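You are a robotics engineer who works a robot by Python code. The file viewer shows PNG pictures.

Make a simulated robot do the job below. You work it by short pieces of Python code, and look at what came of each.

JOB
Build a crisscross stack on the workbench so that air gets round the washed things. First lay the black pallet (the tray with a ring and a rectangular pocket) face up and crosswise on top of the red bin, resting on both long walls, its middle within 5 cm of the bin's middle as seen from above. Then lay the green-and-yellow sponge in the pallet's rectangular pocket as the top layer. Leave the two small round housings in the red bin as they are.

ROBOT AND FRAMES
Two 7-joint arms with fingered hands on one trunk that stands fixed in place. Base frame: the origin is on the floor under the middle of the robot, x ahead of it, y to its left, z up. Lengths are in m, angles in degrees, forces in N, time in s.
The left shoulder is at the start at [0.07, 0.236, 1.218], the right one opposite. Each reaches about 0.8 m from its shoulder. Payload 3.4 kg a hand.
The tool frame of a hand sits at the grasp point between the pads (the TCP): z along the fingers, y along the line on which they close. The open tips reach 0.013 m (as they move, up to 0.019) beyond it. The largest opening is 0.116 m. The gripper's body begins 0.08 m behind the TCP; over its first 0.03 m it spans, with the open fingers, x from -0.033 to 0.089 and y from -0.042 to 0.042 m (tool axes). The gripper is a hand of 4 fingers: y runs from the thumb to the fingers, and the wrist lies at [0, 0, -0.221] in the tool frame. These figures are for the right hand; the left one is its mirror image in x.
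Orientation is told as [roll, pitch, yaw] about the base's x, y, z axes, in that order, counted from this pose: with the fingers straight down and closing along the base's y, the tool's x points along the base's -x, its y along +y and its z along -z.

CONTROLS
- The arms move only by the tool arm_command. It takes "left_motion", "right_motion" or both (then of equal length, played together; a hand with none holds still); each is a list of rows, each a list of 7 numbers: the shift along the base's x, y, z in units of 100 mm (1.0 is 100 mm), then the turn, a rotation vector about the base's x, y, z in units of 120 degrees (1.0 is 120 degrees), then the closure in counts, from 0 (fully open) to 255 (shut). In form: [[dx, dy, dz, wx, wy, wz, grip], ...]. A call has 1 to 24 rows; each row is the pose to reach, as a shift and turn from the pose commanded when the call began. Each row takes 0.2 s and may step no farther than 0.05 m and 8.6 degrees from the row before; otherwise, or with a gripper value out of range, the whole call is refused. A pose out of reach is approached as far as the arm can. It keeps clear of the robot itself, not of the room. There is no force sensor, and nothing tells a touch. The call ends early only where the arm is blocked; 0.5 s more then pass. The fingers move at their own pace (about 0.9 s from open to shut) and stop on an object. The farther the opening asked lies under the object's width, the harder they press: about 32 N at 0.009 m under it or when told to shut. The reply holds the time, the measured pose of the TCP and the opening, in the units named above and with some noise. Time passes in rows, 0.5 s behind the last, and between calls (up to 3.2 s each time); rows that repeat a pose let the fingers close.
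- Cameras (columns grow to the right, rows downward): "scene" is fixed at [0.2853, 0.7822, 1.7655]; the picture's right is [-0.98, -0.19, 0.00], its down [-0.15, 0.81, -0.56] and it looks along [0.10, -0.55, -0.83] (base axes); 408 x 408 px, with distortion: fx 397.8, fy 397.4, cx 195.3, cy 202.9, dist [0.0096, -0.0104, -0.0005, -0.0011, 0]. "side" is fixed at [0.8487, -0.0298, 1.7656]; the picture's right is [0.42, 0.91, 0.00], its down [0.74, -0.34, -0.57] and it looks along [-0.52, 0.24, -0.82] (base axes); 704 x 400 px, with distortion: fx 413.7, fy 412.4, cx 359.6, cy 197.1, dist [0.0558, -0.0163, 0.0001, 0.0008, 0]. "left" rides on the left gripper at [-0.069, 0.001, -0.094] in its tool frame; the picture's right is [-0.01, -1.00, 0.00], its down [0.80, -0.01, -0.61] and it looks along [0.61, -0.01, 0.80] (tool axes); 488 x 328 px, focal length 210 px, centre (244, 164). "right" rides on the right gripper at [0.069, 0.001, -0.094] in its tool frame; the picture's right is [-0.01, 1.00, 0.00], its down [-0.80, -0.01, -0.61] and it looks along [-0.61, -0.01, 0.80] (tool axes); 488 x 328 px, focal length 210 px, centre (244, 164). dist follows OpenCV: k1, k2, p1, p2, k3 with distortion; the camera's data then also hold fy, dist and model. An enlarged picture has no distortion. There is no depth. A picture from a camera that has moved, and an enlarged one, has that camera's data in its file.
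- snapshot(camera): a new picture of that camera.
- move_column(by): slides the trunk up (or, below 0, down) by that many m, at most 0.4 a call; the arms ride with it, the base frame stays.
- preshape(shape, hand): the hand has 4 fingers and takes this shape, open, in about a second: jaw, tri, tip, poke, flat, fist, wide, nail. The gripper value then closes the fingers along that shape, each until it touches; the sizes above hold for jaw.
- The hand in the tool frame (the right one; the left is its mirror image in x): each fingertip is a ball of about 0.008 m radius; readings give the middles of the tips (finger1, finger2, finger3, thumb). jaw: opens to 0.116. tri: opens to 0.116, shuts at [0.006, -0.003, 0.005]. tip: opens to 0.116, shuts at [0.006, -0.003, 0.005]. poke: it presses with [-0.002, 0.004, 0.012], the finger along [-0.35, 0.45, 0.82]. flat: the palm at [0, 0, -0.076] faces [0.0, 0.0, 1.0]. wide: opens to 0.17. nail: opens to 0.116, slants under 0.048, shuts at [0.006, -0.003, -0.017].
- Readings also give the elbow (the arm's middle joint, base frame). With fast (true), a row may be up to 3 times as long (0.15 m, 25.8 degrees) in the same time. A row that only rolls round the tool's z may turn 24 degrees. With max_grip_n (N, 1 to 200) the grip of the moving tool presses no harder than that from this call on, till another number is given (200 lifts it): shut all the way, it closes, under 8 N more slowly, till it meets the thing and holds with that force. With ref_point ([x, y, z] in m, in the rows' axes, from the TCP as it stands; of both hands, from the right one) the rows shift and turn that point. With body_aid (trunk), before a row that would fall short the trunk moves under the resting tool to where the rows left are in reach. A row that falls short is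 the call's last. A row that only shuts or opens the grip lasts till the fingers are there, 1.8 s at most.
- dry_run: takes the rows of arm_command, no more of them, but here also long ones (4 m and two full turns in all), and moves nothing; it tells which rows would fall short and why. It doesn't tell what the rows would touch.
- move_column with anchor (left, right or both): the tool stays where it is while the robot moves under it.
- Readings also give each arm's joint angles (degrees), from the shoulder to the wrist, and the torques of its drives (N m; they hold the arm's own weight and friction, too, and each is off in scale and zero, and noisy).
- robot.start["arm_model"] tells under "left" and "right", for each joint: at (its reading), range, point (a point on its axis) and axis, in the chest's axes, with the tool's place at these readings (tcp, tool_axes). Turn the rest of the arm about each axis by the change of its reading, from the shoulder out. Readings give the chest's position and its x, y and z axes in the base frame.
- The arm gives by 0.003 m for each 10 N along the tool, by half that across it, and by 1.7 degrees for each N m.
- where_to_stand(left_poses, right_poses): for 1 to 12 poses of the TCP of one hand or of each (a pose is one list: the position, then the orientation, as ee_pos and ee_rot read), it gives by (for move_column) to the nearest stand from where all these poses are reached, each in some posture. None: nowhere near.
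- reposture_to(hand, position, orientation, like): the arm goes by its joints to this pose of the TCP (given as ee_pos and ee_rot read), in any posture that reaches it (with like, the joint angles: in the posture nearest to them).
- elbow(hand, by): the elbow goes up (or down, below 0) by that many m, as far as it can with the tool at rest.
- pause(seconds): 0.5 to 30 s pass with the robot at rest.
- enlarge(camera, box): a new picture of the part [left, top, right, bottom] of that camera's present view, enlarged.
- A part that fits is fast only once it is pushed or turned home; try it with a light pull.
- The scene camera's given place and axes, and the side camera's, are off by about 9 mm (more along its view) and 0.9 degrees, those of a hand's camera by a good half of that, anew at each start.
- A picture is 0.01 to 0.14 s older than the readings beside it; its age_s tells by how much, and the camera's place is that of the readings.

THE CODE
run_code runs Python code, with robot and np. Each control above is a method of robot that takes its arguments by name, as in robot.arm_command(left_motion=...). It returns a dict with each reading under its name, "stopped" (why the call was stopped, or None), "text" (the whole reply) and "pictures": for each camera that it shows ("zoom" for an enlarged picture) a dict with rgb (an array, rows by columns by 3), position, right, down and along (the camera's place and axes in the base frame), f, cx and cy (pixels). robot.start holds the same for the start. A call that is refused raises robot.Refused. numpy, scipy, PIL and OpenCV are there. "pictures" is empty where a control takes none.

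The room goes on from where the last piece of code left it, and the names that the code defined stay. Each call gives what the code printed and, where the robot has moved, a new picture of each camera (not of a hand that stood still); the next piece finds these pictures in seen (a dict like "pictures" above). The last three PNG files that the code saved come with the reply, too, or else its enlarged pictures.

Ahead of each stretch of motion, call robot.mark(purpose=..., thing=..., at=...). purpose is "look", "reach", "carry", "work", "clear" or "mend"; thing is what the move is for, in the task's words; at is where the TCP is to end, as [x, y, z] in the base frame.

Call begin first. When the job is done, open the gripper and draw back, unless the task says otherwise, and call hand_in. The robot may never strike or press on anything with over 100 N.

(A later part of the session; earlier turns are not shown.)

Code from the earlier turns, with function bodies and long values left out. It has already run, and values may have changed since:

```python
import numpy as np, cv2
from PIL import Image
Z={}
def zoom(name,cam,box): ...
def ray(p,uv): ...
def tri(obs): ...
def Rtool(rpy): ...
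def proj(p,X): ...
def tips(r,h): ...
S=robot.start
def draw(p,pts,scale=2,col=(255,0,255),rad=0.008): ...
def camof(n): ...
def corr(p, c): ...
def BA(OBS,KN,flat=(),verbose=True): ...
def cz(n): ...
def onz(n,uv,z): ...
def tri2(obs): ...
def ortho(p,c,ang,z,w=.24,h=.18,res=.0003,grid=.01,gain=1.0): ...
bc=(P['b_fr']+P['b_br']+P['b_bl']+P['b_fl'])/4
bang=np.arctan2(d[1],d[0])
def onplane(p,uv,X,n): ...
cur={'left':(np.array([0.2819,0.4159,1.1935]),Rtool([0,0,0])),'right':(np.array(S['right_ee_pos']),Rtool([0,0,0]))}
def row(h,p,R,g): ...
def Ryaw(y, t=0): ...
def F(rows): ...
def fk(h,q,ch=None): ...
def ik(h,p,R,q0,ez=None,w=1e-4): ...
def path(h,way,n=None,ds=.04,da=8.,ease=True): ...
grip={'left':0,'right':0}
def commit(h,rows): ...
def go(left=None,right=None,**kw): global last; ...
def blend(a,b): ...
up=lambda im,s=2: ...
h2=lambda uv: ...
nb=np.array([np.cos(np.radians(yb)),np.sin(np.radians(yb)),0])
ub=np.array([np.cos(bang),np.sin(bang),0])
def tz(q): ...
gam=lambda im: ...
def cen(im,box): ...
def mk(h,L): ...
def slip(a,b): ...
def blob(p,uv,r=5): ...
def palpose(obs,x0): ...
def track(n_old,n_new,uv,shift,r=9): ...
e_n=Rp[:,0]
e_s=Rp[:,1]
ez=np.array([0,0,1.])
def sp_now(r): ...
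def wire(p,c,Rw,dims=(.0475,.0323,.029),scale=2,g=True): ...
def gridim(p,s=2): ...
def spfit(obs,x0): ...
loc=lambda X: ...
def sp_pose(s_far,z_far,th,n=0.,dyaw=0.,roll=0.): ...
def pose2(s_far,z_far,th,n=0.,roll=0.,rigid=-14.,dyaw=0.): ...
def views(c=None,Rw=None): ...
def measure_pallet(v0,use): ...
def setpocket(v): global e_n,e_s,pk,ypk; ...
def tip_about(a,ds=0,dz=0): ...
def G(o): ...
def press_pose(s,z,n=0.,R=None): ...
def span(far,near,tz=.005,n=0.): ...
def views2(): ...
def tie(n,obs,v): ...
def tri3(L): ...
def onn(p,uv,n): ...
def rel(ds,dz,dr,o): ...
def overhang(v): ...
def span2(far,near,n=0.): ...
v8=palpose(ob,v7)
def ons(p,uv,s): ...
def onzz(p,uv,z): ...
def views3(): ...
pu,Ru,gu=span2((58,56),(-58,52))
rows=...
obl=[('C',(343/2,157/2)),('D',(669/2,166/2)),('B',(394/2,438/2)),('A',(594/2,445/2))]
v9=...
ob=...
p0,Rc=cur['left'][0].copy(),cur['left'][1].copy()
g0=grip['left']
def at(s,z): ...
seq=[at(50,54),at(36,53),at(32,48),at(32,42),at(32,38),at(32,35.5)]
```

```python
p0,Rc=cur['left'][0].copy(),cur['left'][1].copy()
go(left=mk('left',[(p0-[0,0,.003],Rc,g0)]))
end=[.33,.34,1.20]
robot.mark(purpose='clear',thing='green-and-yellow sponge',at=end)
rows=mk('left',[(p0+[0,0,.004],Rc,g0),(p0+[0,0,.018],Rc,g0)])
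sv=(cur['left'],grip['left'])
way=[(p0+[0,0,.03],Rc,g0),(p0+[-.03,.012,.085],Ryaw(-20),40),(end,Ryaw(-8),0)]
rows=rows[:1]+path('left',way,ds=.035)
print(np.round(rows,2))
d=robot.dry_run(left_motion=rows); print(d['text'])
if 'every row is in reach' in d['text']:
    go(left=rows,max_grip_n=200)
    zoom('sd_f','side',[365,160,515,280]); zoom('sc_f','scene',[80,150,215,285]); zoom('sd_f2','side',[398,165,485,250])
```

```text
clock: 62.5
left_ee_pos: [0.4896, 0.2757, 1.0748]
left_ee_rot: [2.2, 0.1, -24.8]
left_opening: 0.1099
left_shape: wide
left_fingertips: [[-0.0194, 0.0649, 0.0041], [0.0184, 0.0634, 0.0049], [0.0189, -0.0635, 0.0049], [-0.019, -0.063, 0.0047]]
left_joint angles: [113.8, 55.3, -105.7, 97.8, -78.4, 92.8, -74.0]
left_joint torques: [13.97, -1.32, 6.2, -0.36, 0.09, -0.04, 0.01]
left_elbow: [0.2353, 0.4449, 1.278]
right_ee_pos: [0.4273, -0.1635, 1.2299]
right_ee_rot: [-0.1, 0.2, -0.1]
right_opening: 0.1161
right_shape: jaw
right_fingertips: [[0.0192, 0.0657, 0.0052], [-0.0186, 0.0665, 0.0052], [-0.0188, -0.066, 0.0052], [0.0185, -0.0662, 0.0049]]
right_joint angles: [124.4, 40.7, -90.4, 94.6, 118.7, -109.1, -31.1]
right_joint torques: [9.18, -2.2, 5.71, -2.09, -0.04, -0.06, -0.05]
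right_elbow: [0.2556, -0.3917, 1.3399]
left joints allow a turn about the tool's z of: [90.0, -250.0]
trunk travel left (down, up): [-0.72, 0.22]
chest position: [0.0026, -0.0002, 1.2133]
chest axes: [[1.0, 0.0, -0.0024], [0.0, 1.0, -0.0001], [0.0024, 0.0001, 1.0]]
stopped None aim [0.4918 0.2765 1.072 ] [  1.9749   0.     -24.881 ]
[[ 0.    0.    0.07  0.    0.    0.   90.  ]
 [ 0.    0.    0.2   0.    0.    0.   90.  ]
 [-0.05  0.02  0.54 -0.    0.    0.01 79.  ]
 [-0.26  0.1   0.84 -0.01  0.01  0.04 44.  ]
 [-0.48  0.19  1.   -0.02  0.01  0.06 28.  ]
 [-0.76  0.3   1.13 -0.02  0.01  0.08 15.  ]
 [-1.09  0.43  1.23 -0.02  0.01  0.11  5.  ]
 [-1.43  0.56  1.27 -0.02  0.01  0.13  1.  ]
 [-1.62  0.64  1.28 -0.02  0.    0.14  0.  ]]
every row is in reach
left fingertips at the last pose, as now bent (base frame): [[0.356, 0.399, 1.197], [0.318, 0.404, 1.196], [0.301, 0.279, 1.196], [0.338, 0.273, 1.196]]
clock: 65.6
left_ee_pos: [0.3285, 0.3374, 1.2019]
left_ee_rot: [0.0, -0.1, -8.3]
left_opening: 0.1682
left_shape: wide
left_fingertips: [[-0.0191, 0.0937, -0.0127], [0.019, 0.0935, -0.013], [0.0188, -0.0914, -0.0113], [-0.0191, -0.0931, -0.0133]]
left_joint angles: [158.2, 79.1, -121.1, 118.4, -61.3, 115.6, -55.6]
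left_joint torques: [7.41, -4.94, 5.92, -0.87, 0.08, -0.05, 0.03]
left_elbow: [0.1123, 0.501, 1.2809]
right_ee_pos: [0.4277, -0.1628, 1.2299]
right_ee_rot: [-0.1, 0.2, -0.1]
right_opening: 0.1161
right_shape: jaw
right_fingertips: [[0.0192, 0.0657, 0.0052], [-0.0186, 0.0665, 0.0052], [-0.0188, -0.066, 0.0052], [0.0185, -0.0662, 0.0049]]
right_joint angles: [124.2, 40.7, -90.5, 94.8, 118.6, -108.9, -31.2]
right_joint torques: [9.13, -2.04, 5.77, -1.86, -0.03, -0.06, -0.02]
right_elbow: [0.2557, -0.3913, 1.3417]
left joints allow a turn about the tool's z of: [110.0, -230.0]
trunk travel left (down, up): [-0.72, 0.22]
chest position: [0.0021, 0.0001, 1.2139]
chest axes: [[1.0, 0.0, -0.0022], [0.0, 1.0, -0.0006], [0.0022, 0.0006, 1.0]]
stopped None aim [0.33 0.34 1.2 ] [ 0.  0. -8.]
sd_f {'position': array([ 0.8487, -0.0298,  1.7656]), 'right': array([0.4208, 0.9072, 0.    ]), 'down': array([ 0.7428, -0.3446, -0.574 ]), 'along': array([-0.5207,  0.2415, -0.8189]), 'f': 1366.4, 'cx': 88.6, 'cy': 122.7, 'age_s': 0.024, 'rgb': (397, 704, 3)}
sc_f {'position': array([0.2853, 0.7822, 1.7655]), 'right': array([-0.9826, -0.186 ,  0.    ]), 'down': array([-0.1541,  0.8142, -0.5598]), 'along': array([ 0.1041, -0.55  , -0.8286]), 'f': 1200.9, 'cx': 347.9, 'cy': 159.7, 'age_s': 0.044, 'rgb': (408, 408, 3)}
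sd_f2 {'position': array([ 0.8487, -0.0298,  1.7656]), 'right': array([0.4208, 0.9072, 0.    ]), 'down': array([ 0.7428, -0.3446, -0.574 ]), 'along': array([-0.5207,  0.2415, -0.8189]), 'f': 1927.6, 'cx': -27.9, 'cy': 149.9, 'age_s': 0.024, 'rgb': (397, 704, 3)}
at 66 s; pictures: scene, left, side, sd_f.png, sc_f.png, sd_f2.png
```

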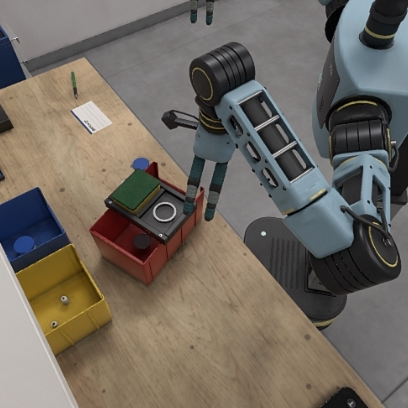

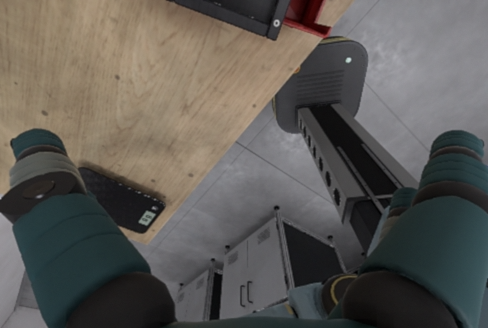

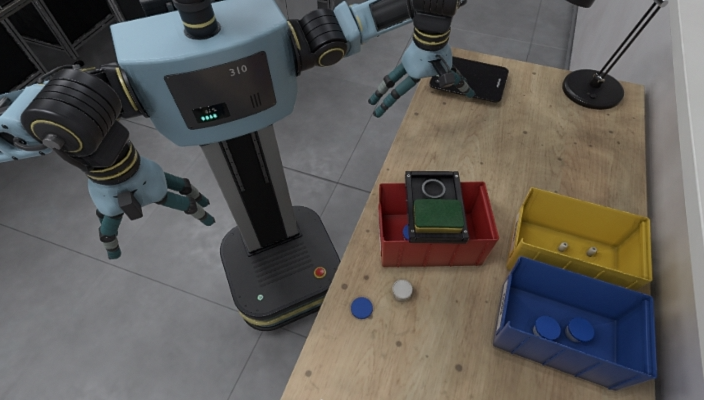

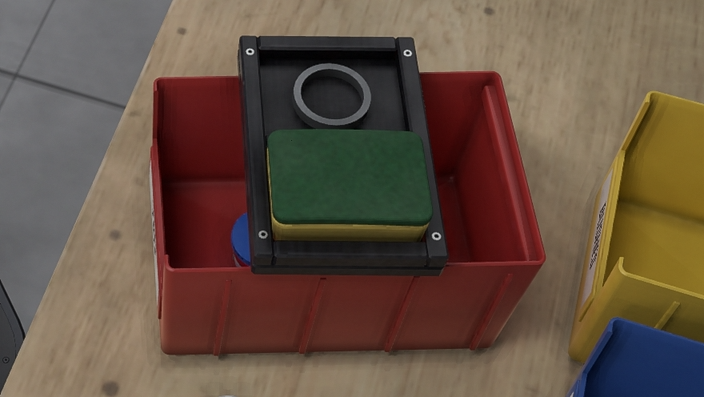

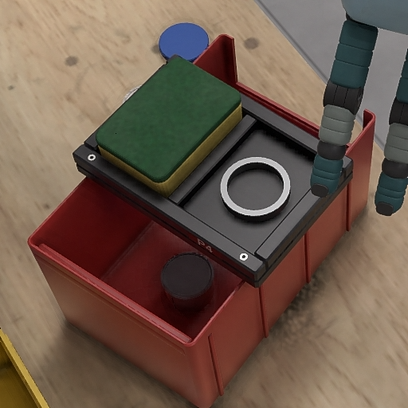

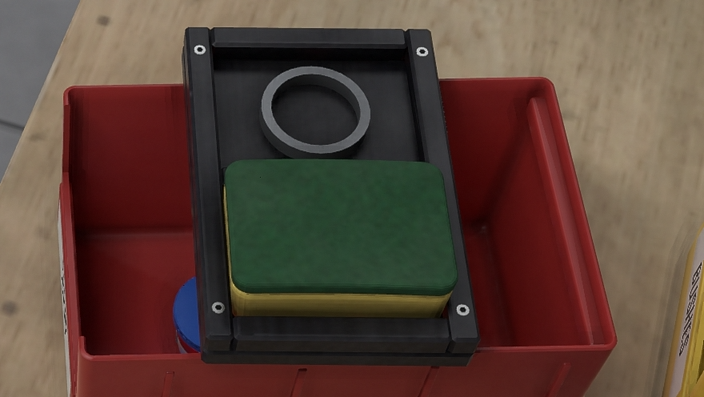

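```python
robot.pause(seconds=4)
zoom('sd_f3','side',[398,165,485,250]); zoom('sc_f3','scene',[80,150,215,285])
for a_,b_,(y0,y1,x0,x1) in (('sd_f2','sd_f3',(270,312,380,455)),('sd_f2','sd_f3',(270,312,228,300)),('sc_f','sc_f3',(150,195,130,190))):
    g=lambda n:cv2.cvtColor(Z[n]['rgb'],cv2.COLOR_RGB2GRAY)[y0:y1,x0:x1].astype(np.float32)
    print('shift px',cv2.findTransformECC(g(a_),g(b_),np.eye(2,3,dtype=np.float32),cv2.MOTION_TRANSLATION)[1][:,2],'mean diff',np.abs(g(a_)-g(b_)).mean())
vf=palpose([('A','sd_f3',(200,49)),('B','sd_f3',(422,51)),('D','sd_f3',(218,307.5)),('C','sd_f3',(463,310)),('C','sc_f3',(92,157.5)),('B','sc_f3',(244,257))],v9)
print(vf,'off the bin middle',np.linalg.norm((vf[:3]-bc)[:2]),'angle to the bin',np.degrees(bang)-vf[5],overhang(vf))
setpocket(vf)
for k,a_,b_ in (('NR',(237,280),(176,58)),('FR',(452,283),(97,133)),('FL',(438,166),(165,176)),('NL',(229,163),(240,98))):
    X,e=tri2([('sd_f3',a_),('sc_f3',b_)]); print(k,loc(X),e)
s1=robot.snapshot(camera='side')['pictures']['side']; s2=robot.snapshot(camera='scene')['pictures']['scene']
Image.fromarray(up(blend(S['pictures']['side'],s1))).save('t1.png'); Image.fromarray(up(blend(S['pictures']['scene'],s2))).save('t2.png'); Image.fromarray(up(gam(Z['sc_f3']['rgb']))).save('t3.png')
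```

```text
sd_f3 {'position': array([ 0.8487, -0.0298,  1.7656]), 'right': array([0.4208, 0.9072, 0.    ]), 'down': array([ 0.7428, -0.3446, -0.574 ]), 'along': array([-0.5207,  0.2415, -0.8189]), 'f': 1927.6, 'cx': -27.9, 'cy': 149.9, 'age_s': 0.03, 'rgb': (397, 704, 3)}
sc_f3 {'position': array([0.2853, 0.7822, 1.7655]), 'right': array([-0.9826, -0.186 ,  0.    ]), 'down': array([-0.1541,  0.8142, -0.5598]), 'along': array([ 0.1041, -0.55  , -0.8286]), 'f': 1200.9, 'cx': 347.9, 'cy': 159.7, 'age_s': 0.017, 'rgb': (408, 408, 3)}
shift px [ 0.0278 -0.0546] mean diff 0.9034921
shift px [0.0152 0.0238] mean diff 0.828373
shift px [ 0.0019 -0.0046] mean diff 0.84814817
res mm [-0.2  0.1  0.1  0.   0.  -0.1 -0.2 -0.2 -0.2  0.3 -0.2 -0.1]
[  0.4664   0.3175   1.0497  -0.0251   0.1569 -25.4194] off the bin middle 0.005953735880408589 angle to the bin 92.08473281760742 [np.float64(7.7), np.float64(3.6), np.float64(11.1), np.float64(15.3)]
NR [-44.8  29.8  32.9] [0.0011, 0.0011]
FR [42.8 30.6 35. ] [0.0006, 0.0006]
FL [ 43.5 -30.8  33.7] [0.0024, 0.0024]
NL [-44.2 -31.   31.4] [0.0009, 0.0009]
at 70 s; pictures: scene, side, t1.png, t2.png, t3.png
```

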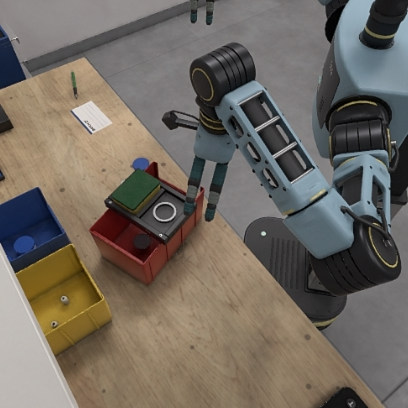

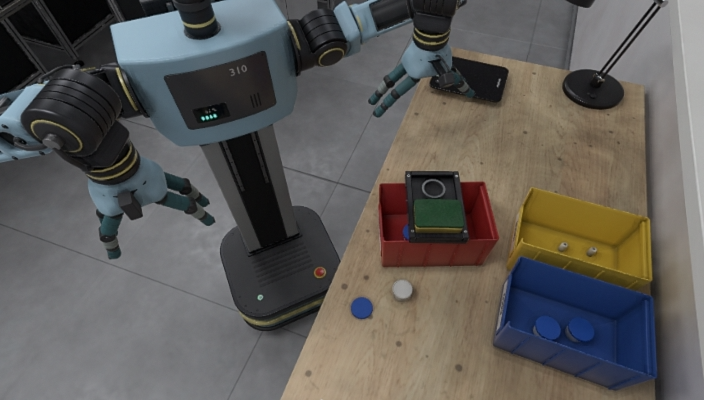

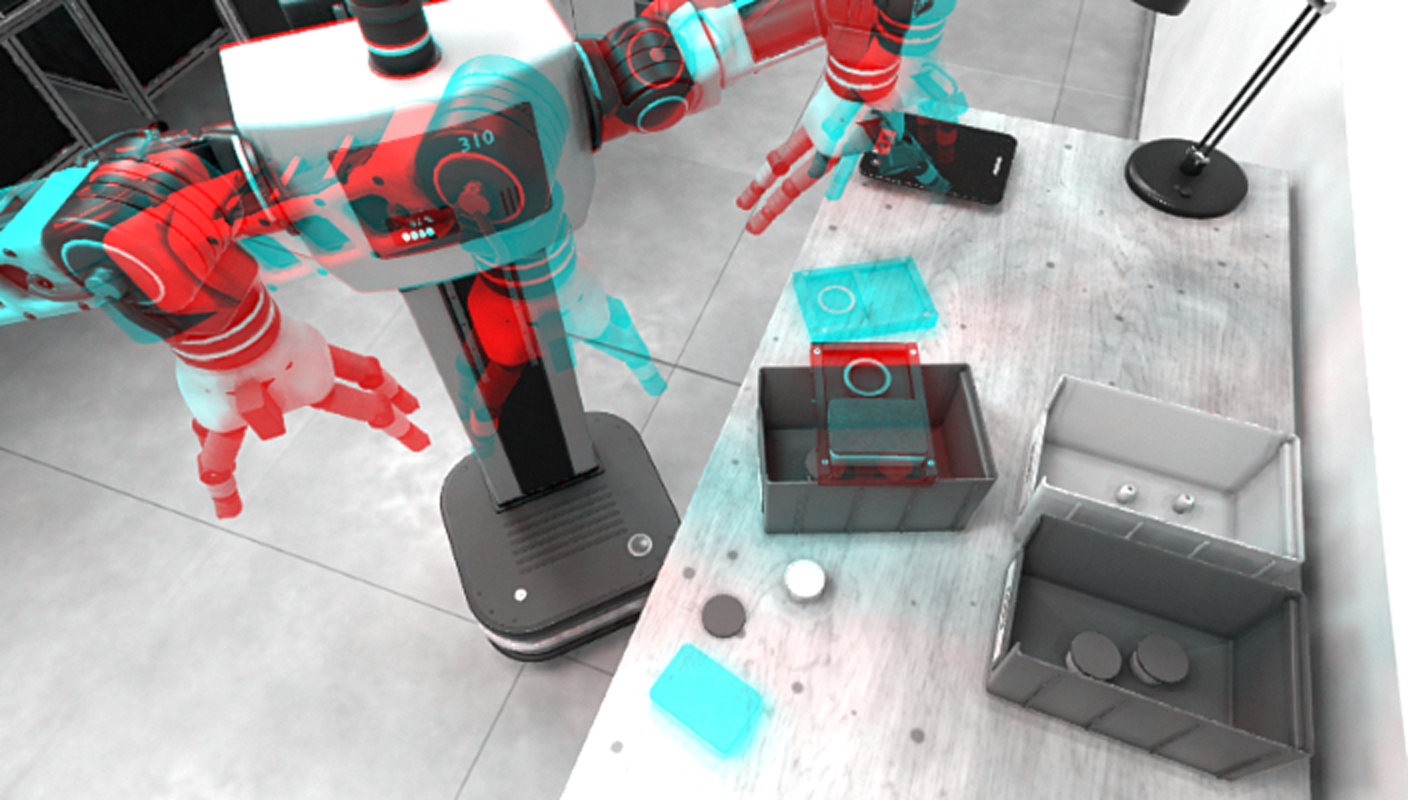

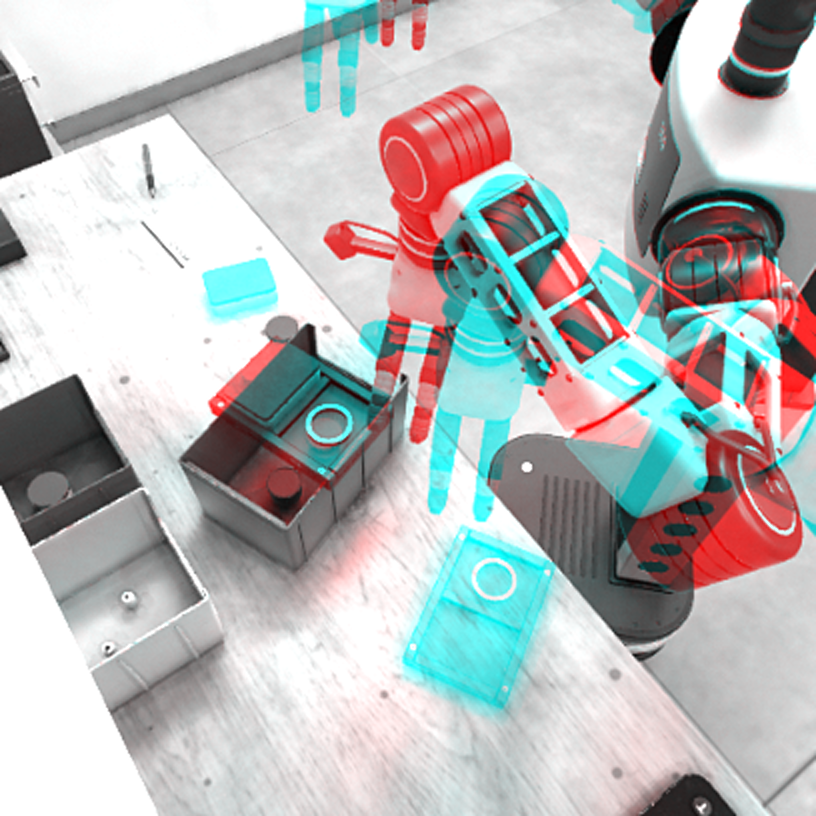

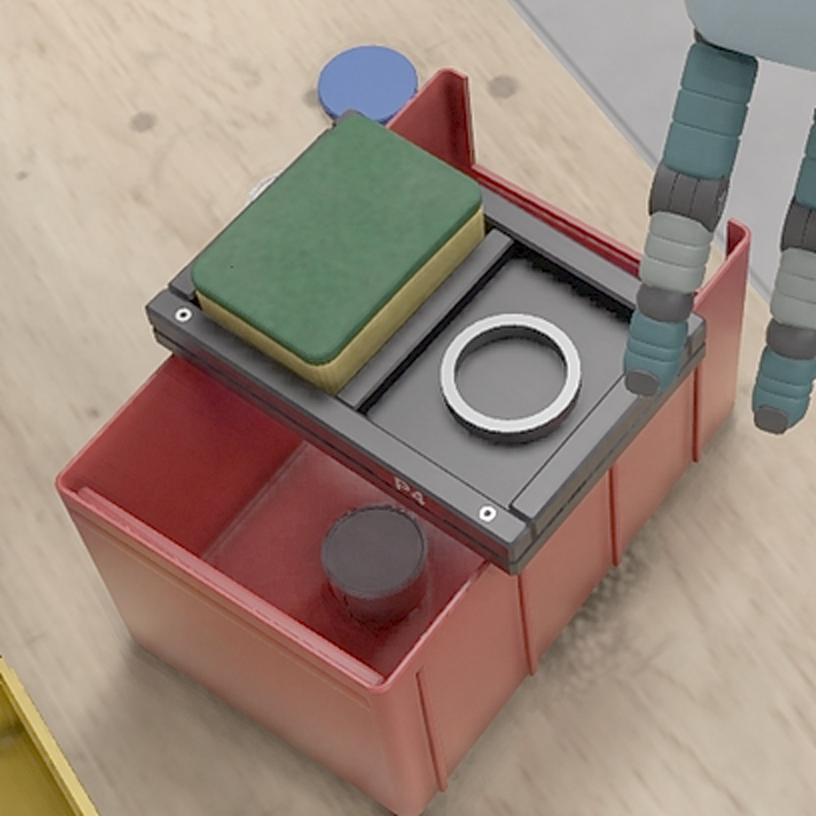

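Request:
hand_in()

```text
Handed in.
```

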